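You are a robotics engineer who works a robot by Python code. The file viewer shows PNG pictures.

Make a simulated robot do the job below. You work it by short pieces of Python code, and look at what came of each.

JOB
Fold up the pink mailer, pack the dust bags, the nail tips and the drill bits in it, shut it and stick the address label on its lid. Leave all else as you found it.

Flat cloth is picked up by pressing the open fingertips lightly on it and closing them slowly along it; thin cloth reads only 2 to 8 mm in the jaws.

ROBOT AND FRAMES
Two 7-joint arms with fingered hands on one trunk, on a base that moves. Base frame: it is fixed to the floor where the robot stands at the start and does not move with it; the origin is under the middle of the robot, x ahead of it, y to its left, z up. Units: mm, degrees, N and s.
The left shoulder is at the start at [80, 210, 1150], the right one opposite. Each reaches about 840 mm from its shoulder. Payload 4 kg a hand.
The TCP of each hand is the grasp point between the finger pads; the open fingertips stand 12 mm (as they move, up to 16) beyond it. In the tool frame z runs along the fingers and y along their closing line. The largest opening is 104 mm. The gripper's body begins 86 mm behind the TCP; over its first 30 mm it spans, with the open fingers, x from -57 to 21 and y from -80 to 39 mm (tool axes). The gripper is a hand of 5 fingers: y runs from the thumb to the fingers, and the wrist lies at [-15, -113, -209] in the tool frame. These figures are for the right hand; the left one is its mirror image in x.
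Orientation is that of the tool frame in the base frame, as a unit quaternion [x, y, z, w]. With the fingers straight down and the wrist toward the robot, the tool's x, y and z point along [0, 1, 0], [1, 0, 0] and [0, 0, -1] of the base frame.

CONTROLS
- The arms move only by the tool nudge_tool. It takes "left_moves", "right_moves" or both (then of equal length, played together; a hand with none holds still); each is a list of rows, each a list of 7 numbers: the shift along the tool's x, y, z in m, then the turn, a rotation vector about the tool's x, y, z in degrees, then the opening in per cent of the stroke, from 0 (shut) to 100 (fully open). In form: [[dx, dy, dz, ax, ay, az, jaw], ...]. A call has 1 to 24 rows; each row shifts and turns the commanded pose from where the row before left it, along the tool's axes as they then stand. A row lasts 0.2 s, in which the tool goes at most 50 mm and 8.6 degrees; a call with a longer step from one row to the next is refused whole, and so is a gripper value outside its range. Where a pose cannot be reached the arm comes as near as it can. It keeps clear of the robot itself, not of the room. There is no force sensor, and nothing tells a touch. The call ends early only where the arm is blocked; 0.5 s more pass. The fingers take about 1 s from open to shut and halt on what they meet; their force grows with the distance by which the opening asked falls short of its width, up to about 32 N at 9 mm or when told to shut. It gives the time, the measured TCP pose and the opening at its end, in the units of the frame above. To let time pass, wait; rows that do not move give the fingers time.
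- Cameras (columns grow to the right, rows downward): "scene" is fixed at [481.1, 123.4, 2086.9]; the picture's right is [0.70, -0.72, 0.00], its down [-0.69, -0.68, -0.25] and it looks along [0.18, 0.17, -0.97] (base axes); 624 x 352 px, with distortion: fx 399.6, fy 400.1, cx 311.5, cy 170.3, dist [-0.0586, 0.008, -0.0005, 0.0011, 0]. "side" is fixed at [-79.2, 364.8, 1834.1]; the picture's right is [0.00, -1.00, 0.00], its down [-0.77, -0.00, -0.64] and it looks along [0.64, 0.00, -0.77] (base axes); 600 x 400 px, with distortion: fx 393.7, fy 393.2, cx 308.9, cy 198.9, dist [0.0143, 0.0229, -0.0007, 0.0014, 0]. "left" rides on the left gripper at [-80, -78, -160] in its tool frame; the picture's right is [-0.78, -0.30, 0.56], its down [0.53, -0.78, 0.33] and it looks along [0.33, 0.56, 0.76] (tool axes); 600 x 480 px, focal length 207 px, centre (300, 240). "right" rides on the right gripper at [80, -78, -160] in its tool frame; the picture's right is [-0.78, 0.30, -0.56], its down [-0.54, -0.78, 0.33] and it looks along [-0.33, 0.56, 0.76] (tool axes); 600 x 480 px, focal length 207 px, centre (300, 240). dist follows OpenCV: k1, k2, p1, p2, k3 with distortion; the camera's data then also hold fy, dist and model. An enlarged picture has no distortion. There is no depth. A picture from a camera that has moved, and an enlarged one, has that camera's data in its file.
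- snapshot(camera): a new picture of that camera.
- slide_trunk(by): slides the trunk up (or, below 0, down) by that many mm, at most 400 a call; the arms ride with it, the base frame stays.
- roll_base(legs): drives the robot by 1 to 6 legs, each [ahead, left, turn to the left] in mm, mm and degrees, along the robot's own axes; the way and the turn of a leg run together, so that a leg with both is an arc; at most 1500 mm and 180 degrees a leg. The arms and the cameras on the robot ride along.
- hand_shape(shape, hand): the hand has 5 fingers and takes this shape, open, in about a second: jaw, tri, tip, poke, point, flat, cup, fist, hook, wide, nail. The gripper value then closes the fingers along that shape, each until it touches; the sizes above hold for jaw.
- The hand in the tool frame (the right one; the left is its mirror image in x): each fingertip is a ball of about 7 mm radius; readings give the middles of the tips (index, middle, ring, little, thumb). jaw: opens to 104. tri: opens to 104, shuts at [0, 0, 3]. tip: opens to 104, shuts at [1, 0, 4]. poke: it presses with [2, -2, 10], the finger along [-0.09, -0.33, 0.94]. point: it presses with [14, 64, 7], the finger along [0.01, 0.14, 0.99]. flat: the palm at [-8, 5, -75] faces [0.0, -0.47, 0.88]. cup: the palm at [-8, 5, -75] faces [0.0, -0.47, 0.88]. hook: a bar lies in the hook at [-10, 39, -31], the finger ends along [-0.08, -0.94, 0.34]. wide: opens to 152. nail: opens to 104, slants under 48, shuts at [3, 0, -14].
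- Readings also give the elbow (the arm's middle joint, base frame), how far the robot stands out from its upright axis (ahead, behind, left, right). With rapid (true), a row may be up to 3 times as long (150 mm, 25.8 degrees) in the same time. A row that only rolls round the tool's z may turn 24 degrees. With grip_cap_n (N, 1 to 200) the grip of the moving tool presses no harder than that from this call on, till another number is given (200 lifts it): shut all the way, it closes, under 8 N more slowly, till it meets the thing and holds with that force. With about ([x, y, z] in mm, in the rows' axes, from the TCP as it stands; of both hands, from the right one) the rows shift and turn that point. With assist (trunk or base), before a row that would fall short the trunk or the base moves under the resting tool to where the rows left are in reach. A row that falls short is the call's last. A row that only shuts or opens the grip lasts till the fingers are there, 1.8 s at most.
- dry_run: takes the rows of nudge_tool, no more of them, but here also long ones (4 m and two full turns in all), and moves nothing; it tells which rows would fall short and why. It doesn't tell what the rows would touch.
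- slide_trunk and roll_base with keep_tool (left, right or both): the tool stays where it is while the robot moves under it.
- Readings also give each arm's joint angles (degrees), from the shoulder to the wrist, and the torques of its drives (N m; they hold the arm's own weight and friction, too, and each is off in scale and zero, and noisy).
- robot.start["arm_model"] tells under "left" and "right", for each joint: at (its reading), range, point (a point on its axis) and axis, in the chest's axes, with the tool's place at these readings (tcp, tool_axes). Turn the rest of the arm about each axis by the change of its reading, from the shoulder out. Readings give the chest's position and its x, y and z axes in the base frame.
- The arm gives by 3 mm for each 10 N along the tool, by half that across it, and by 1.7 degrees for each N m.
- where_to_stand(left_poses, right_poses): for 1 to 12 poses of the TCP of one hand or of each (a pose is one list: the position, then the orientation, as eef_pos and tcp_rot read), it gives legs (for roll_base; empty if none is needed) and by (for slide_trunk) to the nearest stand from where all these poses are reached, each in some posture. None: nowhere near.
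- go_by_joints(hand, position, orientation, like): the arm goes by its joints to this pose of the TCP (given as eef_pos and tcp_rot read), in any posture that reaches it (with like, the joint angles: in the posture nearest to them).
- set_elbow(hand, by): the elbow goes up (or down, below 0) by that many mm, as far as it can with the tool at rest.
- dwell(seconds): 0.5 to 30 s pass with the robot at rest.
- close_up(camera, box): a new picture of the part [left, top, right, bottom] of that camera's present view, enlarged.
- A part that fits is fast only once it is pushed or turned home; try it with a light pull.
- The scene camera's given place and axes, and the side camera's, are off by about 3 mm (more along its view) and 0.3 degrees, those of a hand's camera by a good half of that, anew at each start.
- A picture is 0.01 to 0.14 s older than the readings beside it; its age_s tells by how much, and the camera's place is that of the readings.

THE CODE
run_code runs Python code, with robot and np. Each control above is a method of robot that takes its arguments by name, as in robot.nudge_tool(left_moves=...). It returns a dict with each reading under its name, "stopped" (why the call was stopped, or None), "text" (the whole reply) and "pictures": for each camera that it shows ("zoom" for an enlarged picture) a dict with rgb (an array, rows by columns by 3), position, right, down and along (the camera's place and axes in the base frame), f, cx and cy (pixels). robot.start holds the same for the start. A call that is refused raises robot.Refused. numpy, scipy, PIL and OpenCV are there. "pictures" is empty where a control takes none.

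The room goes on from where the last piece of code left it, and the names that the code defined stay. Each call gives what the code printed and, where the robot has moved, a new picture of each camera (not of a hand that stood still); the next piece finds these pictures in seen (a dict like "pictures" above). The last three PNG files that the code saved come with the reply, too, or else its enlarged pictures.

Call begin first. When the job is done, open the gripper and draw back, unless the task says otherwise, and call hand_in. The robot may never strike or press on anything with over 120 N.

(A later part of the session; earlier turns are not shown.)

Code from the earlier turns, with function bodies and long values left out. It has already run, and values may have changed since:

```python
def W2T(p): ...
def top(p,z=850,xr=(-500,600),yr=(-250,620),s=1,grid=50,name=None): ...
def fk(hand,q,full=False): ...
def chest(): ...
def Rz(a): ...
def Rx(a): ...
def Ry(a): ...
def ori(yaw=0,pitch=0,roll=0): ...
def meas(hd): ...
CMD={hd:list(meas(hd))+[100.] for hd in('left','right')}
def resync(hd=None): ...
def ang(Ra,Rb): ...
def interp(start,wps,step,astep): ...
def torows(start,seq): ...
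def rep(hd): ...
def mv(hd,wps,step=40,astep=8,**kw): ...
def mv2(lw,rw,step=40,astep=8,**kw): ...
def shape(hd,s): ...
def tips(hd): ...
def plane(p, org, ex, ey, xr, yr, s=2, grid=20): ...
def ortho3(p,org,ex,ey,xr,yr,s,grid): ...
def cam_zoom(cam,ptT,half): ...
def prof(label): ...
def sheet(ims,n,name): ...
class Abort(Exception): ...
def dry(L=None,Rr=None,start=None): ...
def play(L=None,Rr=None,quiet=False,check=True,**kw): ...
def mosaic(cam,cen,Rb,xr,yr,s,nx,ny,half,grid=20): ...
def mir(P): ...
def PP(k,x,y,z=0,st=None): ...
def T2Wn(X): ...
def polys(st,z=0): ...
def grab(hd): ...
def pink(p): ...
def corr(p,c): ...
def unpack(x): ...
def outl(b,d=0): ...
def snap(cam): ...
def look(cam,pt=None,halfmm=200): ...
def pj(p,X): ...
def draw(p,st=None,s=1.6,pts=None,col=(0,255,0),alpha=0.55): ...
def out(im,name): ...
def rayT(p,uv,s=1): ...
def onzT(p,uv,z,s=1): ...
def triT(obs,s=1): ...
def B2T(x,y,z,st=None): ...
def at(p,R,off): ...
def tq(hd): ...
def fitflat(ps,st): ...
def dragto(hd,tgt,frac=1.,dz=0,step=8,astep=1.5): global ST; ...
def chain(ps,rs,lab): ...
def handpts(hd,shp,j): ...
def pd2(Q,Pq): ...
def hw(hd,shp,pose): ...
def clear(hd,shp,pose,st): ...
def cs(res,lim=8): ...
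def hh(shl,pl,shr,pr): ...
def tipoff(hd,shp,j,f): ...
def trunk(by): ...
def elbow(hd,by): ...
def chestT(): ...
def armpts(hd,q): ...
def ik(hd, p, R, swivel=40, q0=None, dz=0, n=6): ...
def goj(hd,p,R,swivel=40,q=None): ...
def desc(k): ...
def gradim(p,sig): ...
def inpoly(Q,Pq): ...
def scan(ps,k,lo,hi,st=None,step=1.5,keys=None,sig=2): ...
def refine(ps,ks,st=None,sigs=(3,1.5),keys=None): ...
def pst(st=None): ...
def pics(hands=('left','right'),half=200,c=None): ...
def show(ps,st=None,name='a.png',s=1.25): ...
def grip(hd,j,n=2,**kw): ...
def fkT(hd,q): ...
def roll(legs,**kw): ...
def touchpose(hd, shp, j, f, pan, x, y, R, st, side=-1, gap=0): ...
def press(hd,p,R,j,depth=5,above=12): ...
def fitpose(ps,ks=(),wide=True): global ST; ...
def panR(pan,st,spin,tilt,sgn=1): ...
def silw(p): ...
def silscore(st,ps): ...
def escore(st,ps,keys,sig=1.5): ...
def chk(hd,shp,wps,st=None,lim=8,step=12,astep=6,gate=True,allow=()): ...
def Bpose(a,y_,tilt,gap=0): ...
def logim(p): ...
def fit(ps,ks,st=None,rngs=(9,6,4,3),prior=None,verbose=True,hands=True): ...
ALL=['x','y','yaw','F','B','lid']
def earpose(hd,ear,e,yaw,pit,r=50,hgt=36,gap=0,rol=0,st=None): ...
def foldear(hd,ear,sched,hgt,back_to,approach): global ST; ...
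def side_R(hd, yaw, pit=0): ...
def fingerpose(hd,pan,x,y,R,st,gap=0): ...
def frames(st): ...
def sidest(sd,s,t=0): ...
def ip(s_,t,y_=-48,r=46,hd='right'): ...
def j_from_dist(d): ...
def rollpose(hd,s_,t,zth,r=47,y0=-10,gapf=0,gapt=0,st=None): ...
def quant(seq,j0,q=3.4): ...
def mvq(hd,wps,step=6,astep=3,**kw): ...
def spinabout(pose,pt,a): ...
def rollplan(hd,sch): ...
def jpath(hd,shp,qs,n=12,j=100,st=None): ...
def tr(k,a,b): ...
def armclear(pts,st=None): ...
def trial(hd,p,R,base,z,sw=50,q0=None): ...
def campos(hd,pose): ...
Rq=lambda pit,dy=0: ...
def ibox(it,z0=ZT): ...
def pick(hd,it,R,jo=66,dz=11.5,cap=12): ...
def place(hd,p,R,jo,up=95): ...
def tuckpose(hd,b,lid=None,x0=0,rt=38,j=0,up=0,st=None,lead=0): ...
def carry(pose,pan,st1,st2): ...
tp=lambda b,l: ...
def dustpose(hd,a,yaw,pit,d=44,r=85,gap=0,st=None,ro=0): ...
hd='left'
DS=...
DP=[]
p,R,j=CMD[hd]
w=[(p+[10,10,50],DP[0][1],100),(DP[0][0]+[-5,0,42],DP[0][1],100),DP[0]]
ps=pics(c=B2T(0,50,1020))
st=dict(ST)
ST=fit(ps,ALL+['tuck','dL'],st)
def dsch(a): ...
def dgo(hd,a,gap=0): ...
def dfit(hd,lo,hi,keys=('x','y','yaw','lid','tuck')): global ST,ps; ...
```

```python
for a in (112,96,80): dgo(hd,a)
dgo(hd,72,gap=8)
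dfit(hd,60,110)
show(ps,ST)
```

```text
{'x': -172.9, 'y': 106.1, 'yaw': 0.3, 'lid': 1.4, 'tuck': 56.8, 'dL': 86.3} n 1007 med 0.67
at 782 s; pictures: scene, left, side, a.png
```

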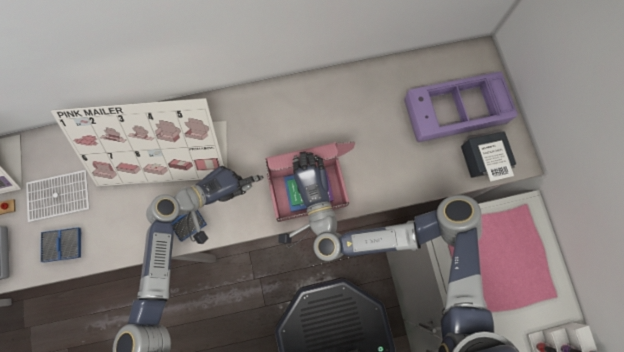

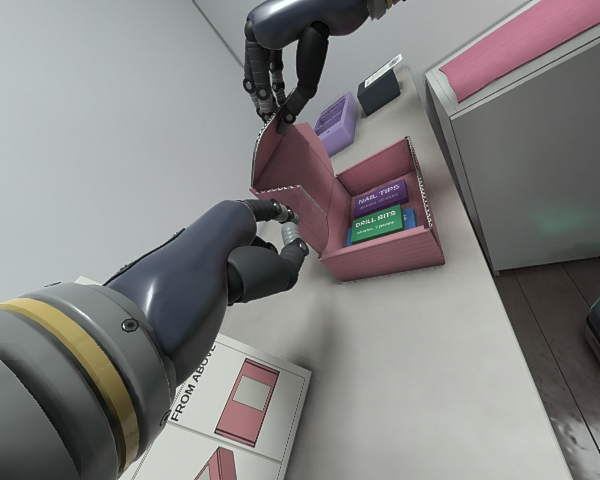

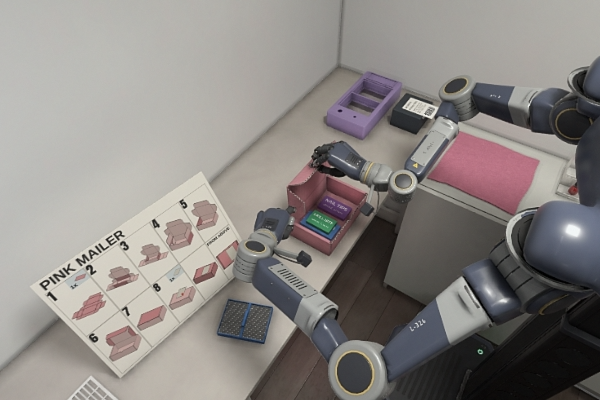

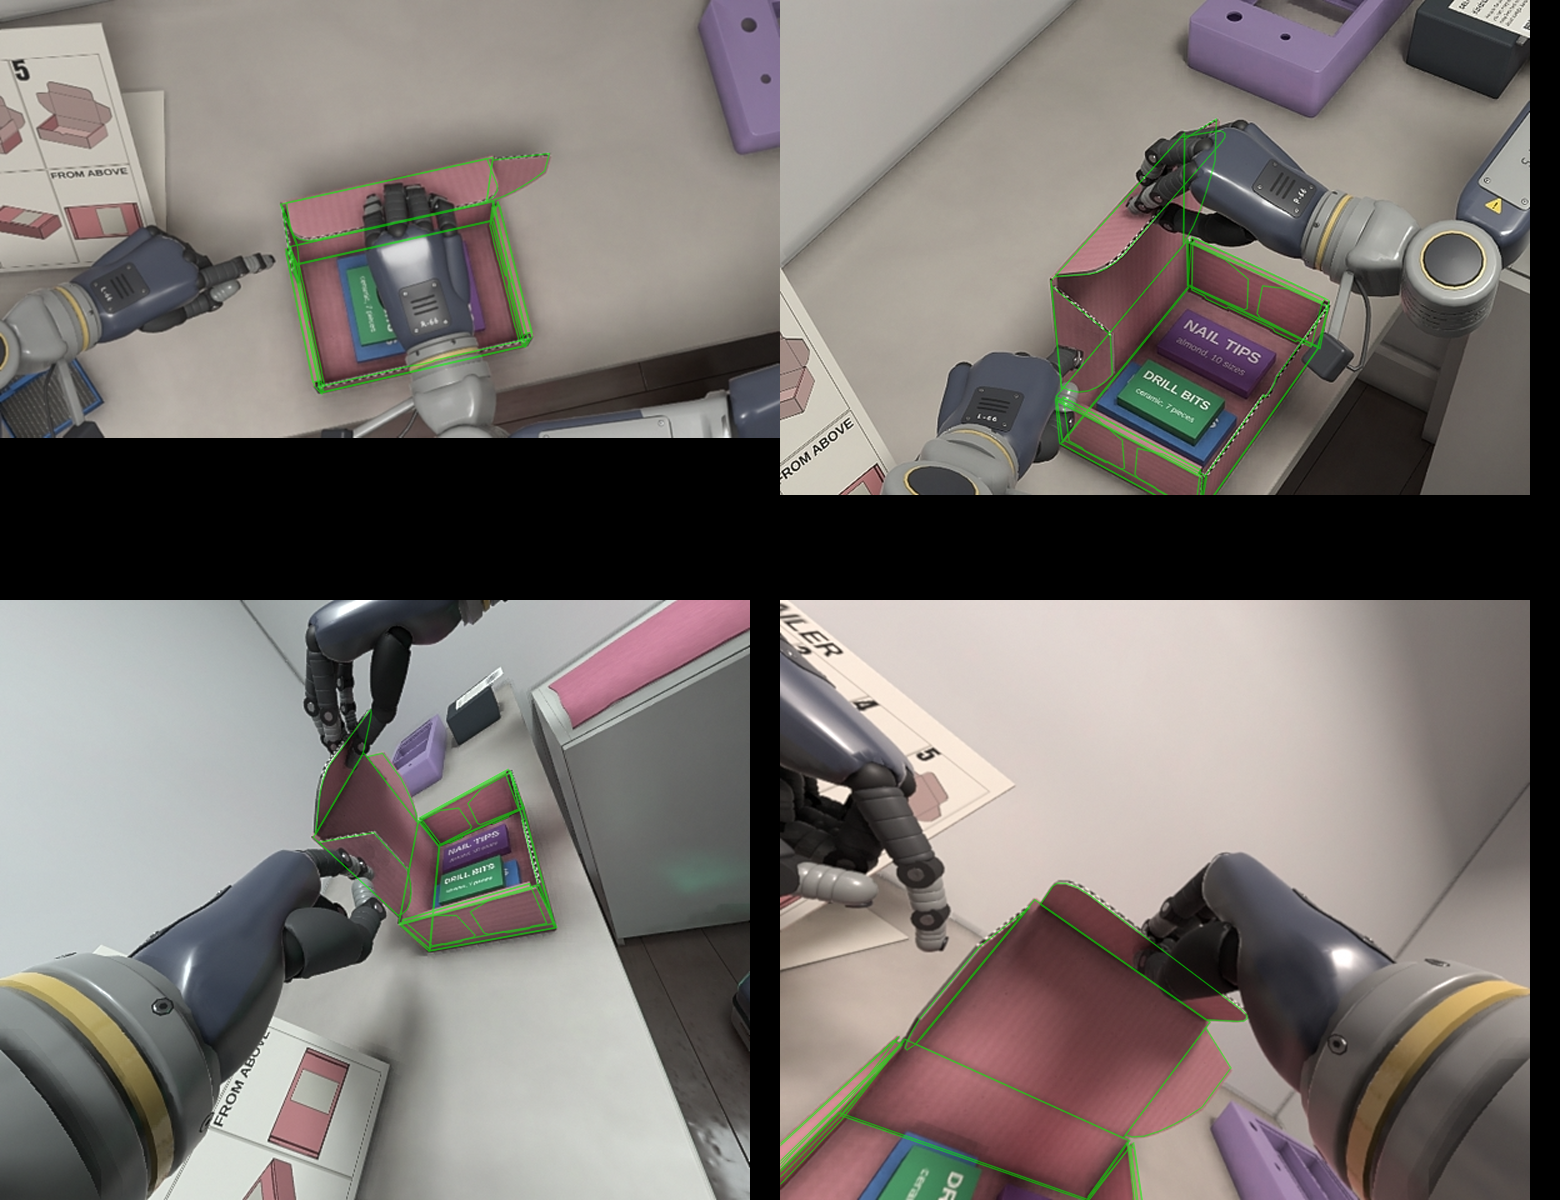

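```python
p,R,j=CMD['left']
mv('left',[(p+[-50,-50,40],R,100)],step=25)
hd='right'
grip(hd,30,2,grip_cap_n=200)
p,R,j=CMD[hd]
w=[(p-R[:,2]*55,R,30),(p-R[:,2]*55+[120,-20,10],ori(35,35),30),([60,110,1090],ori(70,5),30)]
chk(hd,'jaw',w,lim=20)
mv(hd,w[:1],step=12); mv(hd,w[1:],step=30)
shape('right','point'); shape('left','jaw')
ps=pics(c=B2T(0,50,1020)); ST=fit(ps,ALL+['tuck','dL','dR']); show(ps,ST)
hd='left'
pose,st=tuckpose(hd,ST['tuck'],x0=25,j=32)
print(cs(clear(hd,'jaw',pose,ST),30)); trial(hd,pose[0],pose[1],(-181,-438),1326,60)
for a in (0,60,125):
    y,pt,r=dsch(a); ps_,st=dustpose('right',a,y,pt,r=r); print(a,cs(clear('right','point',ps_,st),30),hh('jaw',pose,'point',ps_)); trial('right',ps_[0],ps_[1],(-181,-438),1326,60)
```

```text
left: at [-407.4   84.  1033.3] err [ 0.2 -1.1 -0.6] aerr 0.2 open 96.0 q [64.8, 62.3, -84.0, 74.0, 117.4, -63.8, -75.6]
right opening 29.9 [[5.9, 22.9, 3.1], [-11.0, 23.2, 4.2], [-27.1, 22.2, 0.3], [-43.8, 25.3, -11.8], [-0.1, -24.6, 2.8]]
right path clear: tuck:8(thumb+)
 right: at [-184.1  106.4 1119.6] err [ 0.2 -1.9 -0.3] aerr 0.4 open 29.9 q [19.8, 64.6, -111.3, 102.8, -31.8, -88.6, 98.7]
 right: at [  59.5  108.9 1088.9] err [-0.5 -1.1 -1.1] aerr 0.2 open 29.9 q [53.5, 99.1, -112.5, 71.6, -30.5, 54.1, 103.5]
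right point [[14.2, 64.4, -0.8], [-10.5, -6.9, -54.5], [-26.3, -9.9, -56.8], [-37.3, -11.2, -61.5], [18.1, 32.7, -27.1]]
left jaw [[-5.6, 57.9, 1.9], [10.7, 56.2, 4.4], [26.7, 53.9, 1.0], [44.8, 48.8, -15.4], [-0.6, -57.2, 1.8]]
{'x': -172.6, 'y': 106.1, 'yaw': 0.2, 'F': 85.3, 'B': 86.4, 'lid': 2.1, 'tuck': 54.4, 'dL': 85.8, 'dR': 0.3} n 1266 med 0.79
tuck:15(index-)
(-181, -438) 1326 q [ 14.  46. -90.  87. 136.  72. -91.] e 0.0 sw 57 elb [-462. -155. 1119.] 
0 dR:-1(index-) hands 107 index/index
(-181, -438) 1326 q [ 34.  69. -66.  46. -88.  75. 113.] e 0.0 sw 60 elb [ 200. -137. 1211.] 
60 dR:0(index-) hands 97 thumb/index
(-181, -438) 1326 q [ 48.  60. -73.  58. -73.  67. 104.] e 0.0 sw 60 elb [ 231. -199. 1168.] 
125 dR:0(index-) hands 60 thumb/index
(-181, -438) 1326 q [ 56.  48. -84.  64. -49.  49.  85.] e 0.0 sw 60 elb [ 224. -251. 1121.]
at 792 s; pictures: scene, right, left, side, a.png
```

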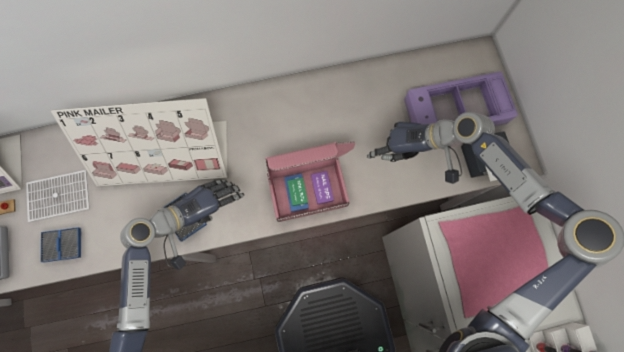

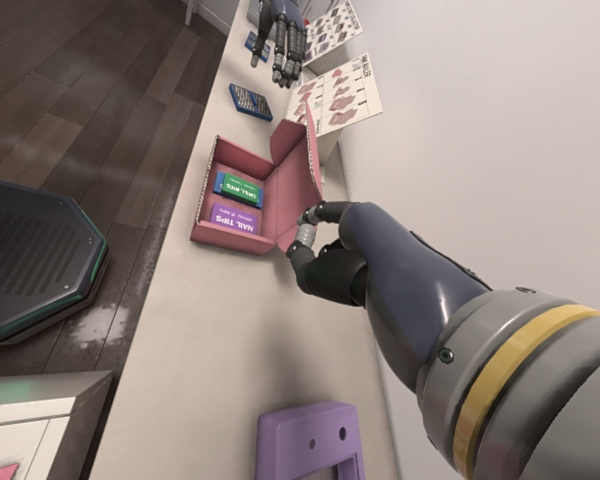

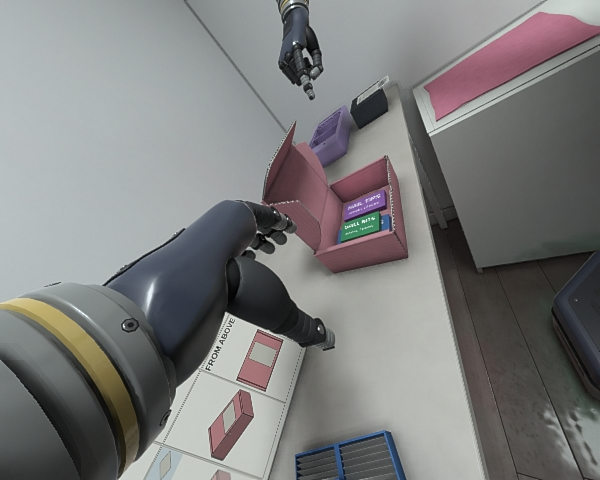

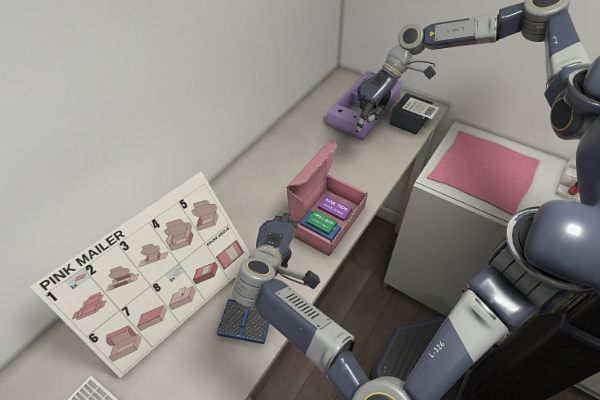

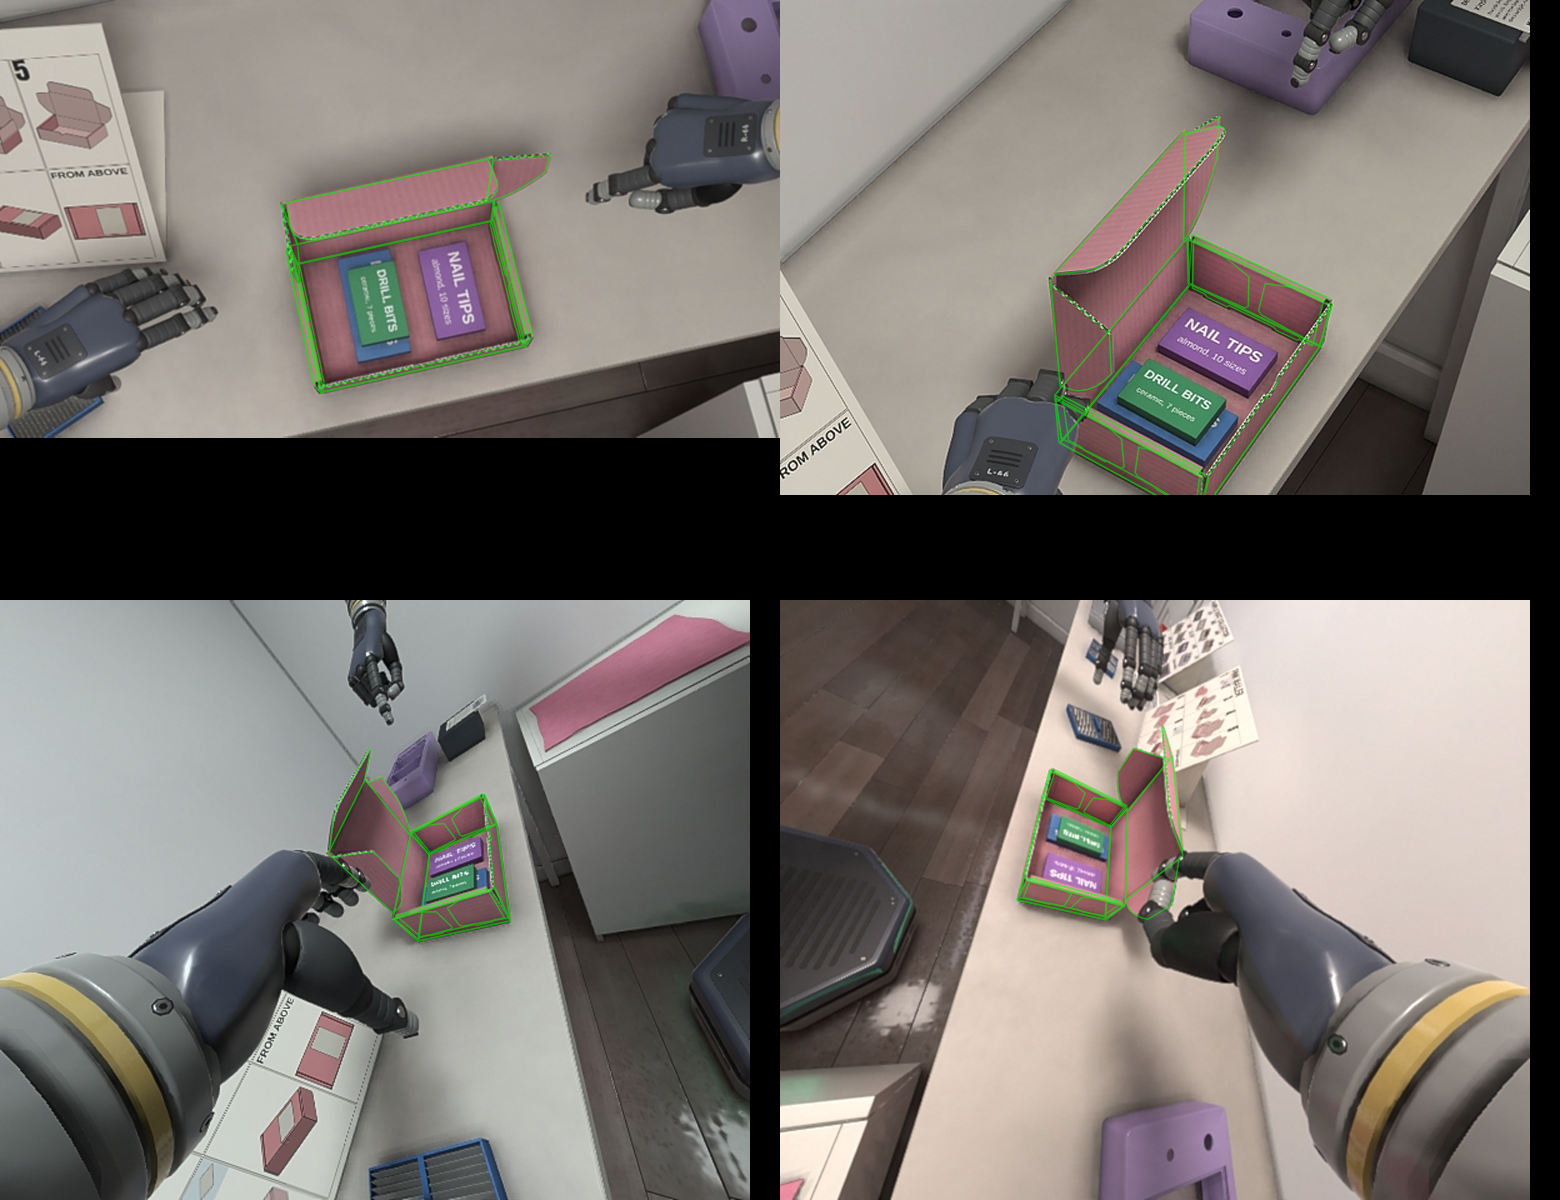

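```python
hd='left'
pose,st=tuckpose(hd,ST['tuck'],x0=20,j=30)
w=[([-330,50,1120],ori(-30,15),30),([-220,80,1130],ori(-8,35),30),(pose[0]-pose[1][:,2]*55,pose[1],30),pose]
chk(hd,'jaw',w,lim=20)
mv(hd,w[:3],step=30)
mv(hd,w[3:],step=12)
grip(hd,0,6,grip_cap_n=32)
ps=pics(c=B2T(0,50,1020)); ST=fit(ps,ALL+['tuck','dL','dR'])
hd='right'
y,pt,r=dsch(0); P0,_=dustpose(hd,0,y,pt,gap=11,r=r)
w=[(P0[0]+[10,0,45],P0[1],100),P0]
chk(hd,'point',w,lim=20); print(hh('jaw',CMD['left'],'point',P0))
mv(hd,w,step=20)
ps=pics(c=B2T(0,50,1020)); ST=fit(ps,ALL+['tuck','dL','dR']); show(ps,ST)
```

```text
left path clear: tuck:14(index-)
 left: at [-151.3  105.4 1118.4] err [1.2 0.3 0.2] aerr 0.1 open 31.2 q [15.8, 47.3, -95.0, 98.7, -42.6, -81.4, 84.5]
 left: at [-152.7  149.1 1085.6] err [0.1 0.1 0.5] aerr 0.2 open 31.2 q [14.9, 48.3, -94.2, 87.7, -43.1, -73.6, 91.6]
left opening 0.0 [[-4.5, 5.6, 3.0], [10.7, 4.4, 3.3], [28.1, 3.0, -0.4], [42.9, 3.0, -11.3], [-0.6, -5.4, 2.6]]
{'x': -172.2, 'y': 106.5, 'yaw': 0.3, 'F': 84.9, 'B': 85.4, 'lid': 3.9, 'tuck': 54.1, 'dL': 87.9, 'dR': 0.5} n 1025 med 0.66
right path clear: dR:10(index-)
hands 115 index/index
 right: at [  31.3  192.2 1021.4] err [-1.1 -1.   0.4] aerr 0.3 open 96.1 q [32.4, 88.5, -115.7, 43.4, -33.5, 58.3, 101.3]
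{'x': -171.8, 'y': 107.0, 'yaw': 1.2, 'F': 88.0, 'B': 86.0, 'lid': 3.5, 'tuck': 53.2, 'dL': 88.0, 'dR': -0.1} n 1102 med 0.69
at 802 s; pictures: scene, right, left, side, a.png
```

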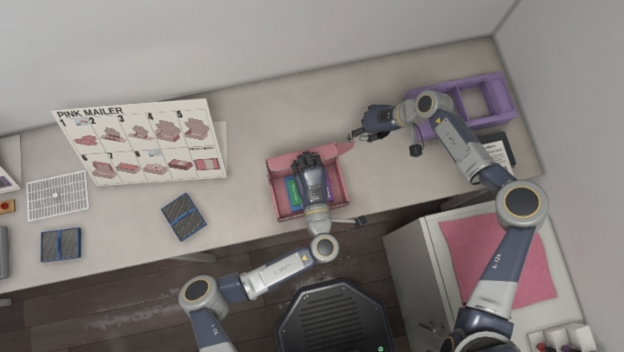

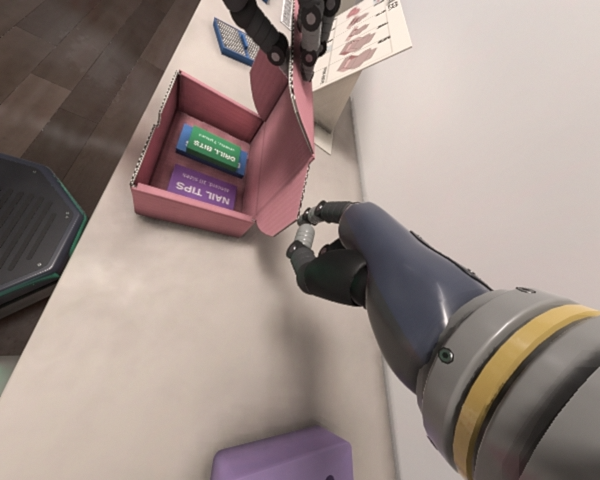

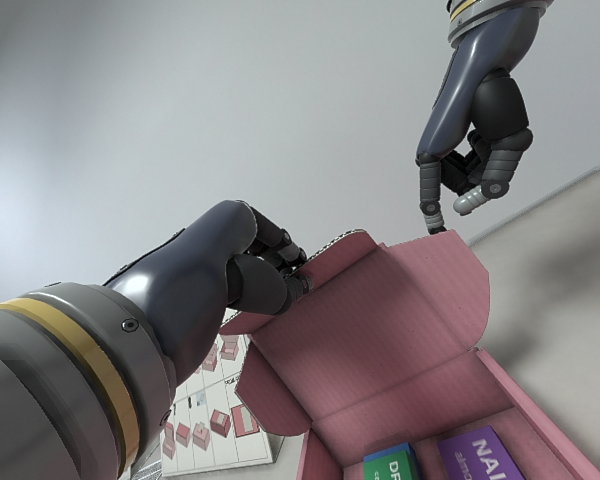

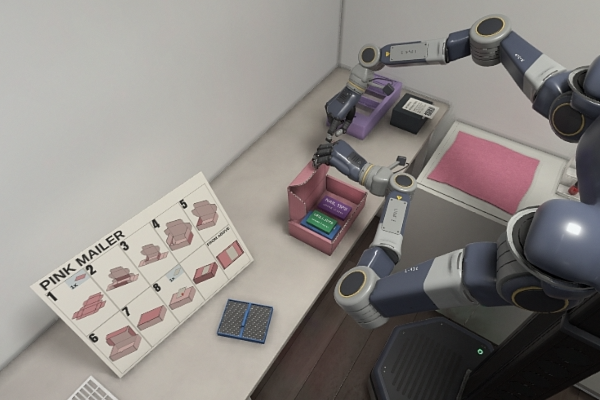

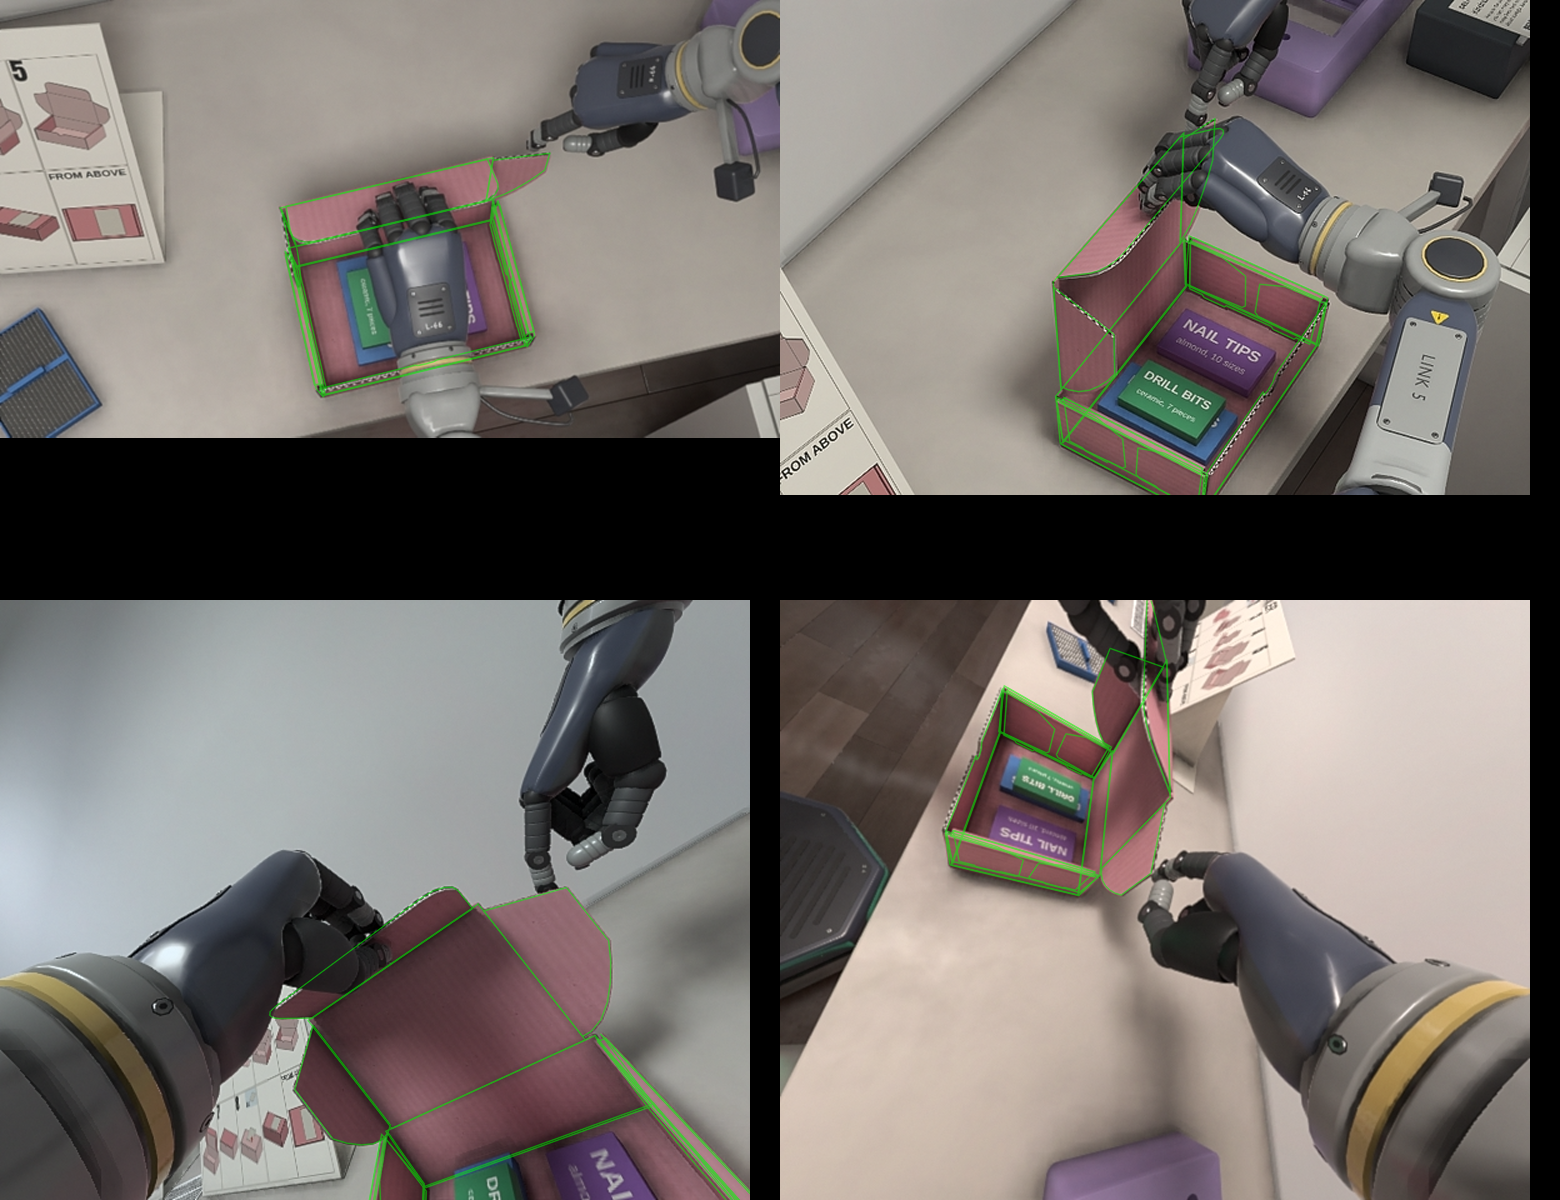

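```python
hd='right'
dgo(hd,0,gap=1)
for i in range(10):
    a0=ST['dR']
    if a0>117: break
    dgo(hd,min(a0+(22 if a0<10 else 18),121)); dfit(hd,a0-3,a0+30)
    if abs(ST['yaw'])>15: break
print(hh('jaw',CMD['left'],'point',CMD['right']))
show(ps,ST)
```

```text
{'x': -173.7, 'y': 103.2, 'yaw': -0.7, 'lid': 2.2, 'tuck': 54.4, 'dR': 14.1} n 1035 med 0.89
{'x': -175.0, 'y': 100.5, 'yaw': -2.0, 'lid': 1.0, 'tuck': 55.1, 'dR': 27.4} n 1046 med 0.78
{'x': -175.8, 'y': 99.2, 'yaw': -2.6, 'lid': 0.3, 'tuck': 56.1, 'dR': 43.0} n 1006 med 0.76
{'x': -175.3, 'y': 99.9, 'yaw': -2.6, 'lid': 0.4, 'tuck': 56.6, 'dR': 61.0} n 1087 med 0.83
{'x': -174.9, 'y': 98.4, 'yaw': -1.5, 'lid': -0.1, 'tuck': 56.8, 'dR': 81.1} n 1008 med 0.7
{'x': -174.4, 'y': 98.3, 'yaw': -0.3, 'lid': -0.0, 'tuck': 56.9, 'dR': 99.1} n 1006 med 0.76
{'x': -173.4, 'y': 99.0, 'yaw': 0.8, 'lid': 0.1, 'tuck': 57.9, 'dR': 115.0} n 1130 med 0.76
{'x': -172.5, 'y': 98.5, 'yaw': 1.9, 'lid': -0.1, 'tuck': 58.1, 'dR': 119.8} n 1130 med 0.72
hands 71 thumb/index
at 814 s; pictures: scene, right, side, a.png
```

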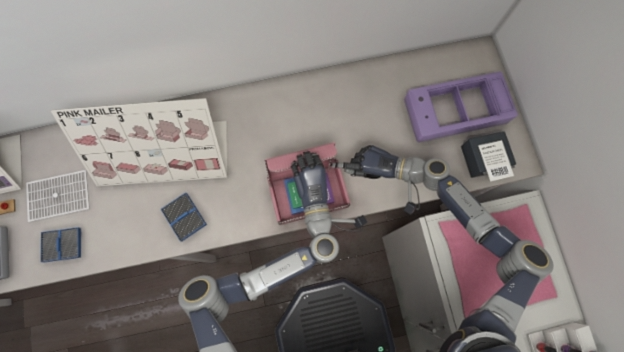

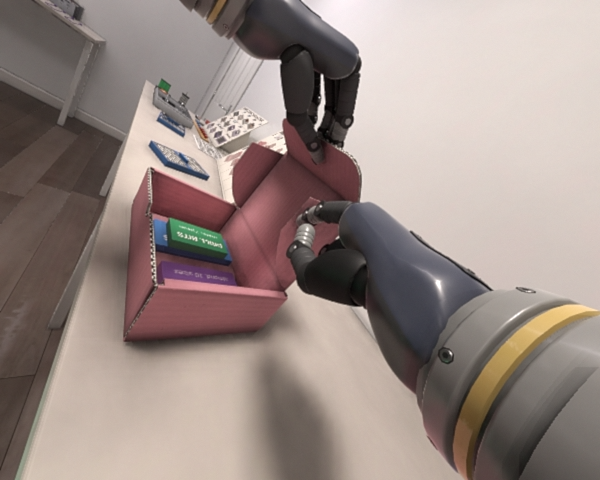

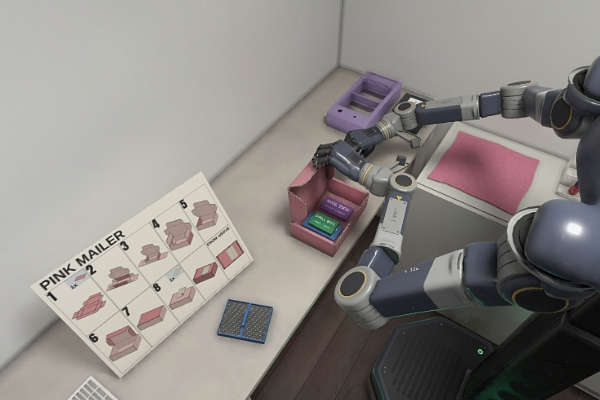

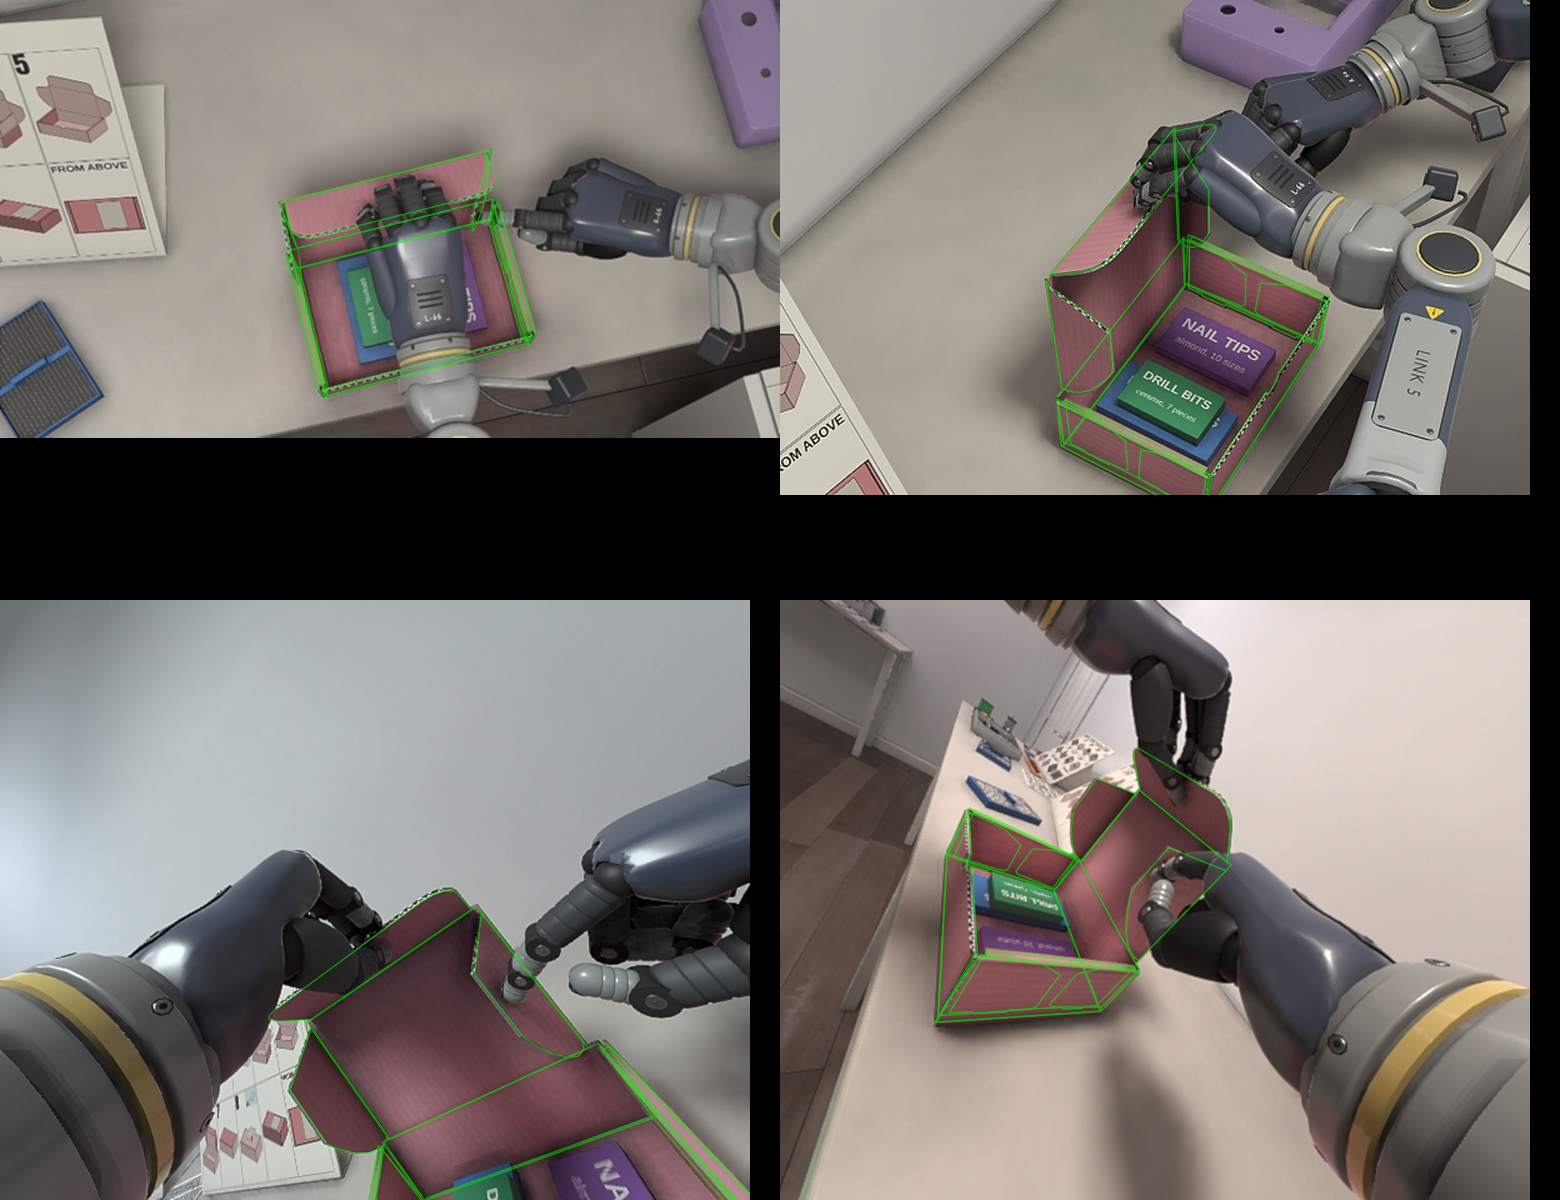

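```python
dgo(hd,124); dfit(hd,110,135)
for a in (110,94,78): dgo(hd,a)
dgo(hd,70,gap=8)
dfit(hd,60,110,keys=('x','y','yaw','lid','tuck','dL','B'))
show(ps,ST)
```

```text
{'x': -172.1, 'y': 99.3, 'yaw': 3.1, 'lid': 0.6, 'tuck': 57.3, 'dR': 123.5} n 1169 med 0.78
{'x': -170.0, 'y': 100.8, 'yaw': 3.1, 'lid': -0.7, 'tuck': 58.5, 'dL': 87.0, 'B': 87.2, 'dR': 85.4} n 1067 med 0.79
at 819 s; pictures: scene, right, side, a.png
```

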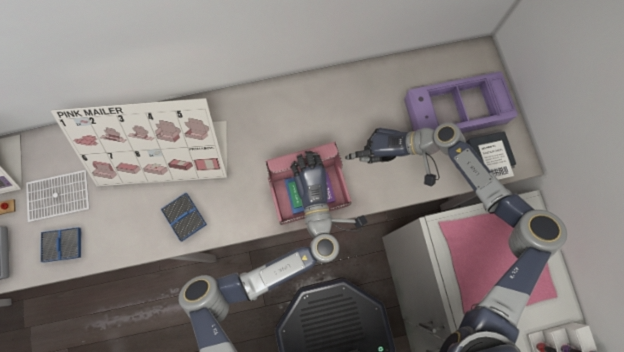

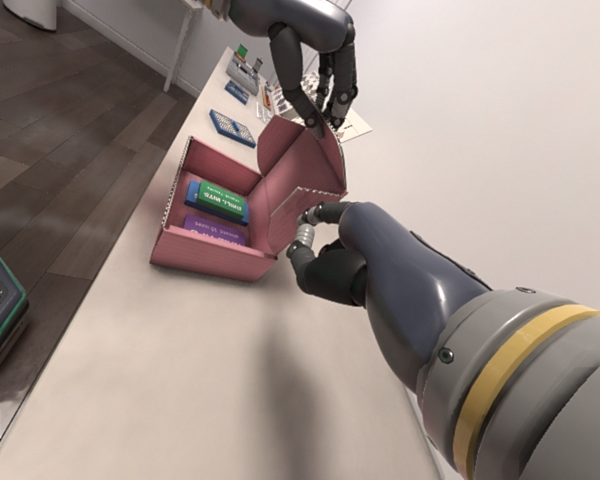

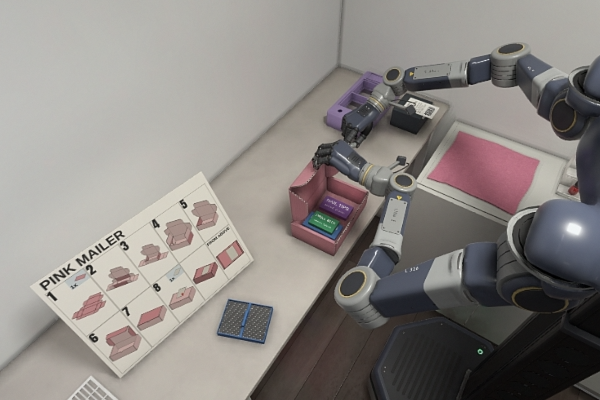

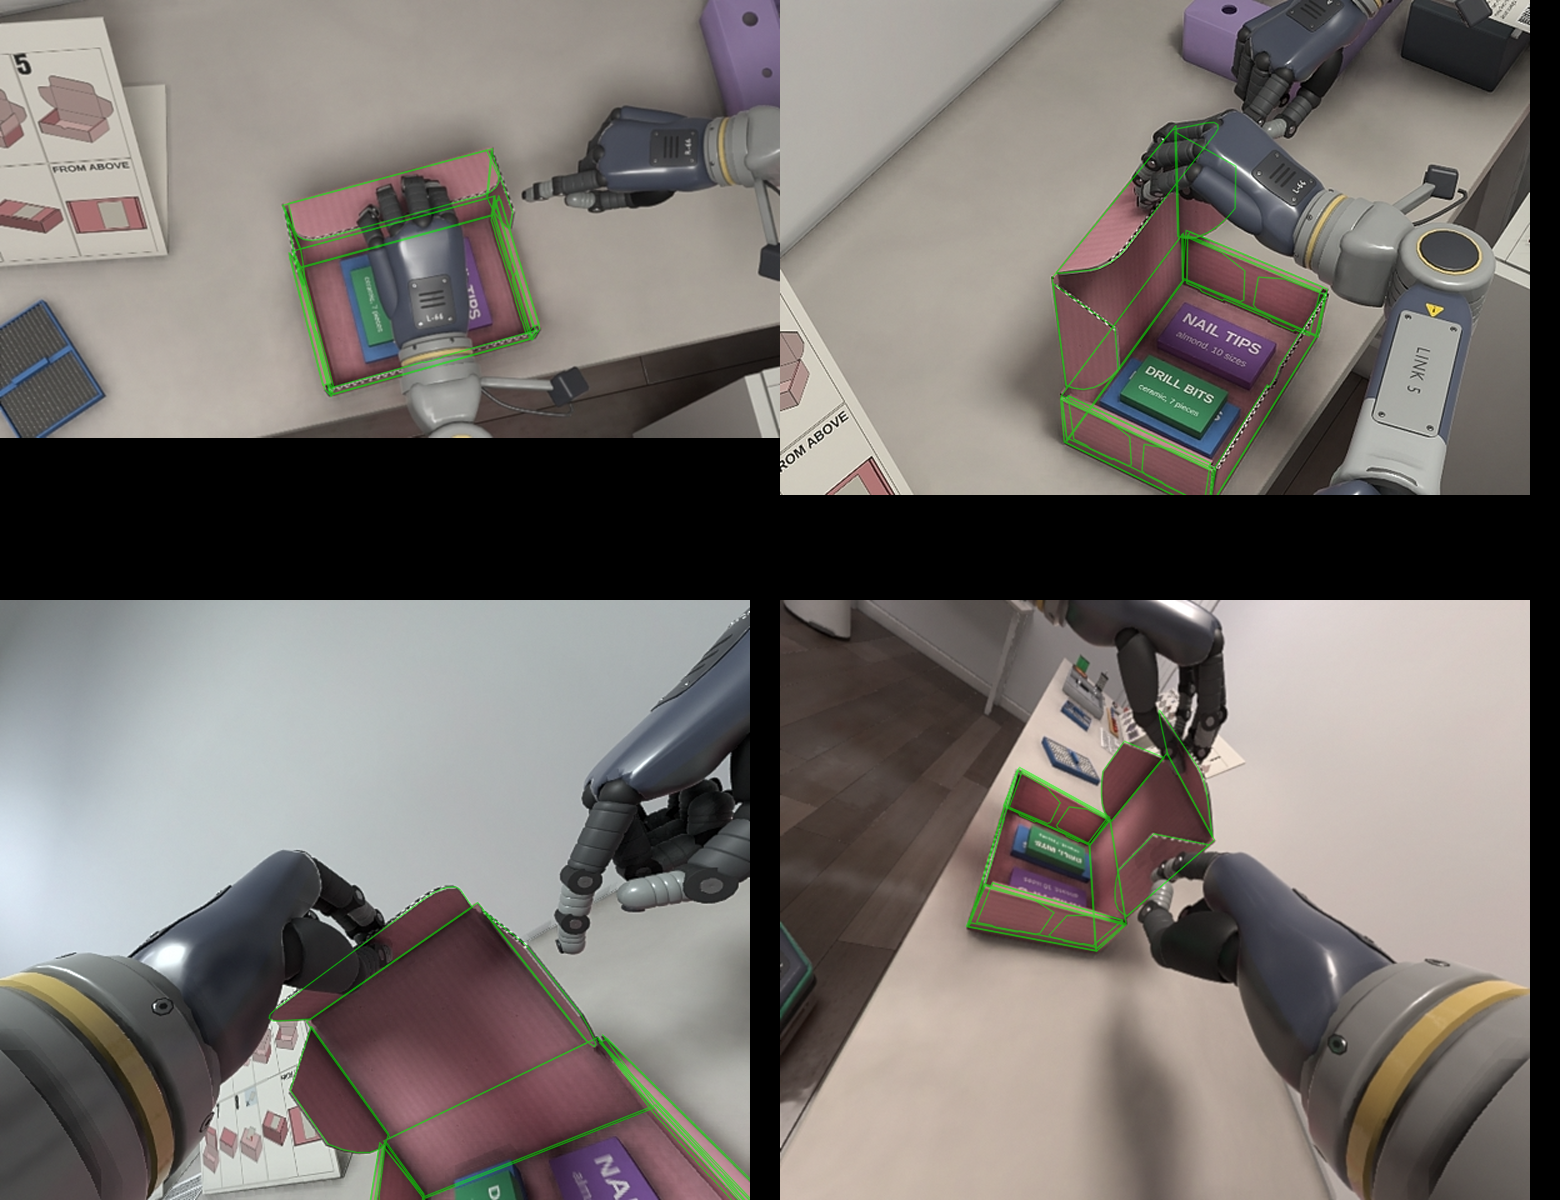

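```python
def lidst(phi,b=None,st=None):
    st=dict(st or ST); st['lid']=180-st['B']-phi
    if b is not None: st['tuck']=b
    return st
def lidpush(hd,phi,pit,j,r=114,x0=20,gap=0,b=None):
    st=lidst(phi,b); R=ori(st['yaw'],pit)
    return touchpose(hd,'jaw',j,1,'lid',x0,133.5+r,R,st,gap=gap),st
for yw,pt,z in [(45,35,35),(60,30,35),(30,35,35)]:
    FS=fingerpose('right','F',20,-69-z,ori(ST['yaw']+yw,pt),ST)
    print(yw,pt,FS[0].round(),cs(clear('right','point',FS,lidst(30)),25)); trial('right',FS[0],FS[1],(-181,-438),1326,60)
FS=fingerpose('right','F',20,-69-35,ori(ST['yaw']+45,35),ST)
for phi,pit,j in [(93,-5,85),(93,5,85),(80,5,85),(65,8,85),(50,10,85),(40,12,85),(30,15,85)]:
    pose,st=lidpush('left',phi,pit,j)
    print(phi,pit,pose[0].round(),cs(clear('left','jaw',pose,st),20),hh('jaw',pose,'point',FS))
    if phi in(93,30): trial('left',pose[0],pose[1],(-181,-438),1326,60)
```

```text
45 35 [-98.   0. 861.] F:0(index-) eFR:3(little+) sR:5(little+) iR:9(little-) pR:13(little+) tuck:13(middle+) table:20(middle)
(-181, -438) 1326 q [  88.   36. -127.   83.  -33.   19.   58.] e 0.0 sw 60 elb [ 217. -363. 1089.] 
60 30 [-91.  12. 865.] F:-9(ring+) eFR:-9(little+) iR:-9(little-) pR:-9(little+) sR:-8(little+) tuck:-0(middle+) dR:7(little-)
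(-181, -438) 1326 q [  75.   38. -109.   76.  -60.   37.   82.] e 0.0 sw 60 elb [ 217. -323. 1091.] 
30 35 [-106.  -11.  861.] F:0(index-) tuck:24(middle-)
(-181, -438) 1326 q [  88.   38. -142.   89.   77.   17.  -46.] e 0.0 sw 60 elb [ 226. -361. 1097.] 
93 -5 [-158.  137. 1047.] lid:-1(index-) tuck:-1(index-) hands 132 thumb/index
(-181, -438) 1326 q [  4.  66. -69.  72.  32. -86.  62.] e 0.0 sw 60 elb [-431.  -88. 1200.] 
93 5 [-158.  136. 1038.] tuck:-4(index-) lid:-4(index-) hands 118 thumb/index
(-181, -438) 1326 q [  7.  62. -74.  80.  20. -83.  68.] e 0.0 sw 60 elb [-442. -101. 1180.] 
80 5 [-156.  110. 1038.] lid:0(index-) tuck:0(index-) hands 104 thumb/index
65 8 [-155.   82. 1029.] lid:0(index-) tuck:5(index-) hands 82 thumb/index
50 10 [-154.   56. 1013.] lid:-0(middle-) tuck:9(index-) hands 61 thumb/index
40 12 [-153.   41.  998.] lid:-0(middle-) tuck:11(index+) hands 46 thumb/index
30 15 [-152.   29.  979.] lid:-0(middle-) tuck:12(index+) hands 33 thumb/index
(-181, -438) 1326 q [ 12.  50. -95.  98.  -3. -90.  89.] e 0.0 sw 60 elb [-458. -138. 1134.]
at 819 s; pictures: none, as the robot has not moved
```

```python
for xs,yw,pt,z in [(85,50,20,48),(85,40,25,48),(80,45,28,48),(70,35,25,48)]:
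    FS=fingerpose('right','F',xs,-69-z,ori(ST['yaw']+yw,pt),ST)
    print(xs,yw,pt,FS[0].round(),cs(clear('right','point',FS,lidst(48)),25)); trial('right',FS[0],FS[1],(-181,-438),1326,60)
    for phi,pit,j in [(93,-8,85),(70,0,85),(48,5,85)]:
        pose,st=lidpush('left',phi,pit,j,x0=xs-25)
        print('    ',phi,cs(clear('left','jaw',pose,st),10),hh('jaw',pose,'point',FS))
```

```text
85 50 20 [-25.   3. 888.] F:0(index-) eFR:10(index+) iR:13(index-) sR:13(index+) pR:13(index-)
(-181, -438) 1326 q [  88.   42. -112.   90.  -88.   36.  113.] e 0.0 sw 60 elb [ 236. -366. 1106.] 
     93 lid:-0(index-) tuck:0(index-) hands 122 thumb/middle
     70 lid:0(index-) tuck:6(index-) hands 87 thumb/index
     48 lid:-0(middle-) hands 59 thumb/index
85 40 25 [-32.  -5. 883.] F:0(index-) eFR:11(index+) iR:14(index-) sR:14(index+) pR:15(index-)
(-181, -438) 1326 q [  98.   40. -124.   94.  -86.   22.  112.] e 0.0 sw 60 elb [ 229. -399. 1104.] 
     93 lid:-0(index-) tuck:0(index-) hands 127 thumb/index
     70 lid:0(index-) tuck:6(index-) hands 91 thumb/index
     48 lid:-0(middle-) hands 60 thumb/index
80 45 28 [-35.   0. 880.] F:0(index-) eFR:14(index+) sR:16(middle-) iR:17(index-) pR:17(index+)
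(-181, -438) 1326 q [  96.   39. -121.   88.  -71.   28.   95.] e 0.0 sw 60 elb [ 225. -390. 1099.] 
     93 lid:-0(index-) tuck:0(index-) hands 129 thumb/index
     70 lid:0(index-) tuck:6(index-) hands 93 thumb/index
     48 lid:-0(middle-) hands 64 thumb/index
70 35 25 [-50. -10. 883.] F:0(index-) eFR:18(middle-) sR:18(middle-) pR:22(middle+) iR:23(middle+)
(-181, -438) 1326 q [  98.   41. -131.   97. -110.   12.  138.] e 0.0 sw 60 elb [ 233. -396. 1107.] 
     93 lid:-0(index-) tuck:0(index-) hands 127 thumb/index
     70 lid:0(index-) tuck:6(index-) hands 91 thumb/index
     48 lid:-0(middle-) hands 59 thumb/index
at 819 s; pictures: none, as the robot has not moved
```

```python
grip('left',30,2,grip_cap_n=200)
ps=pics(c=B2T(0,50,1000)); ST=fit(ps,ALL+['tuck','dL','dR'])
hd='right'
Rs=ori(ST['yaw']+55,22)
FS=fingerpose('right','F',82,-69-48,Rs,ST,gap=0.5); FSa=fingerpose('right','F',82,-69-48,Rs,ST,gap=18)
p,R,j=CMD[hd]
w=[(p+[45,-40,0],R,100),(FSa[0]+[40,0,55],Rs,100),(FSa[0]+[0,0,15],Rs,100),FSa,FS]
chk(hd,'point',w,lim=15); print([hh('jaw',CMD['left'],'point',x) for x in w])
hd='left'
p,R,j=CMD[hd]
LP,_=lidpush(hd,180-ST['B']-ST['lid'],-8,85,x0=58,gap=5)
w2=[(p-R[:,2]*15,R,60),(PP('tuck',40,290,0)+[0,-25,25],ori(ST['yaw'],25),85),(LP[0]+[0,3,50],LP[1],85),LP]
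chk(hd,'jaw',w2,lim=15)
```

```text
left opening 30.4 [[-6.0, 23.2, 3.9], [11.1, 21.5, 3.6], [26.9, 22.9, 0.0], [42.8, 25.6, -11.6], [0.5, -23.5, 3.3]]
{'x': -170.1, 'y': 100.9, 'yaw': 3.1, 'F': 86.6, 'B': 87.3, 'lid': -0.8, 'tuck': 58.7, 'dL': 86.8, 'dR': 85.3} n 1011 med 0.78
right path clear: F:1(index-) eFR:12(index+) sR:12(middle-)
['hands 142 thumb/index', 'hands 89 cam/index', 'hands 102 cam/palm', 'hands 116 cam/palm', 'hands 118 cam/palm']
left path clear: lid:5(index-) tuck:5(index-)
at 821 s; pictures: scene, left, side, 1575_zoom.png, 1576_zoom.png
```

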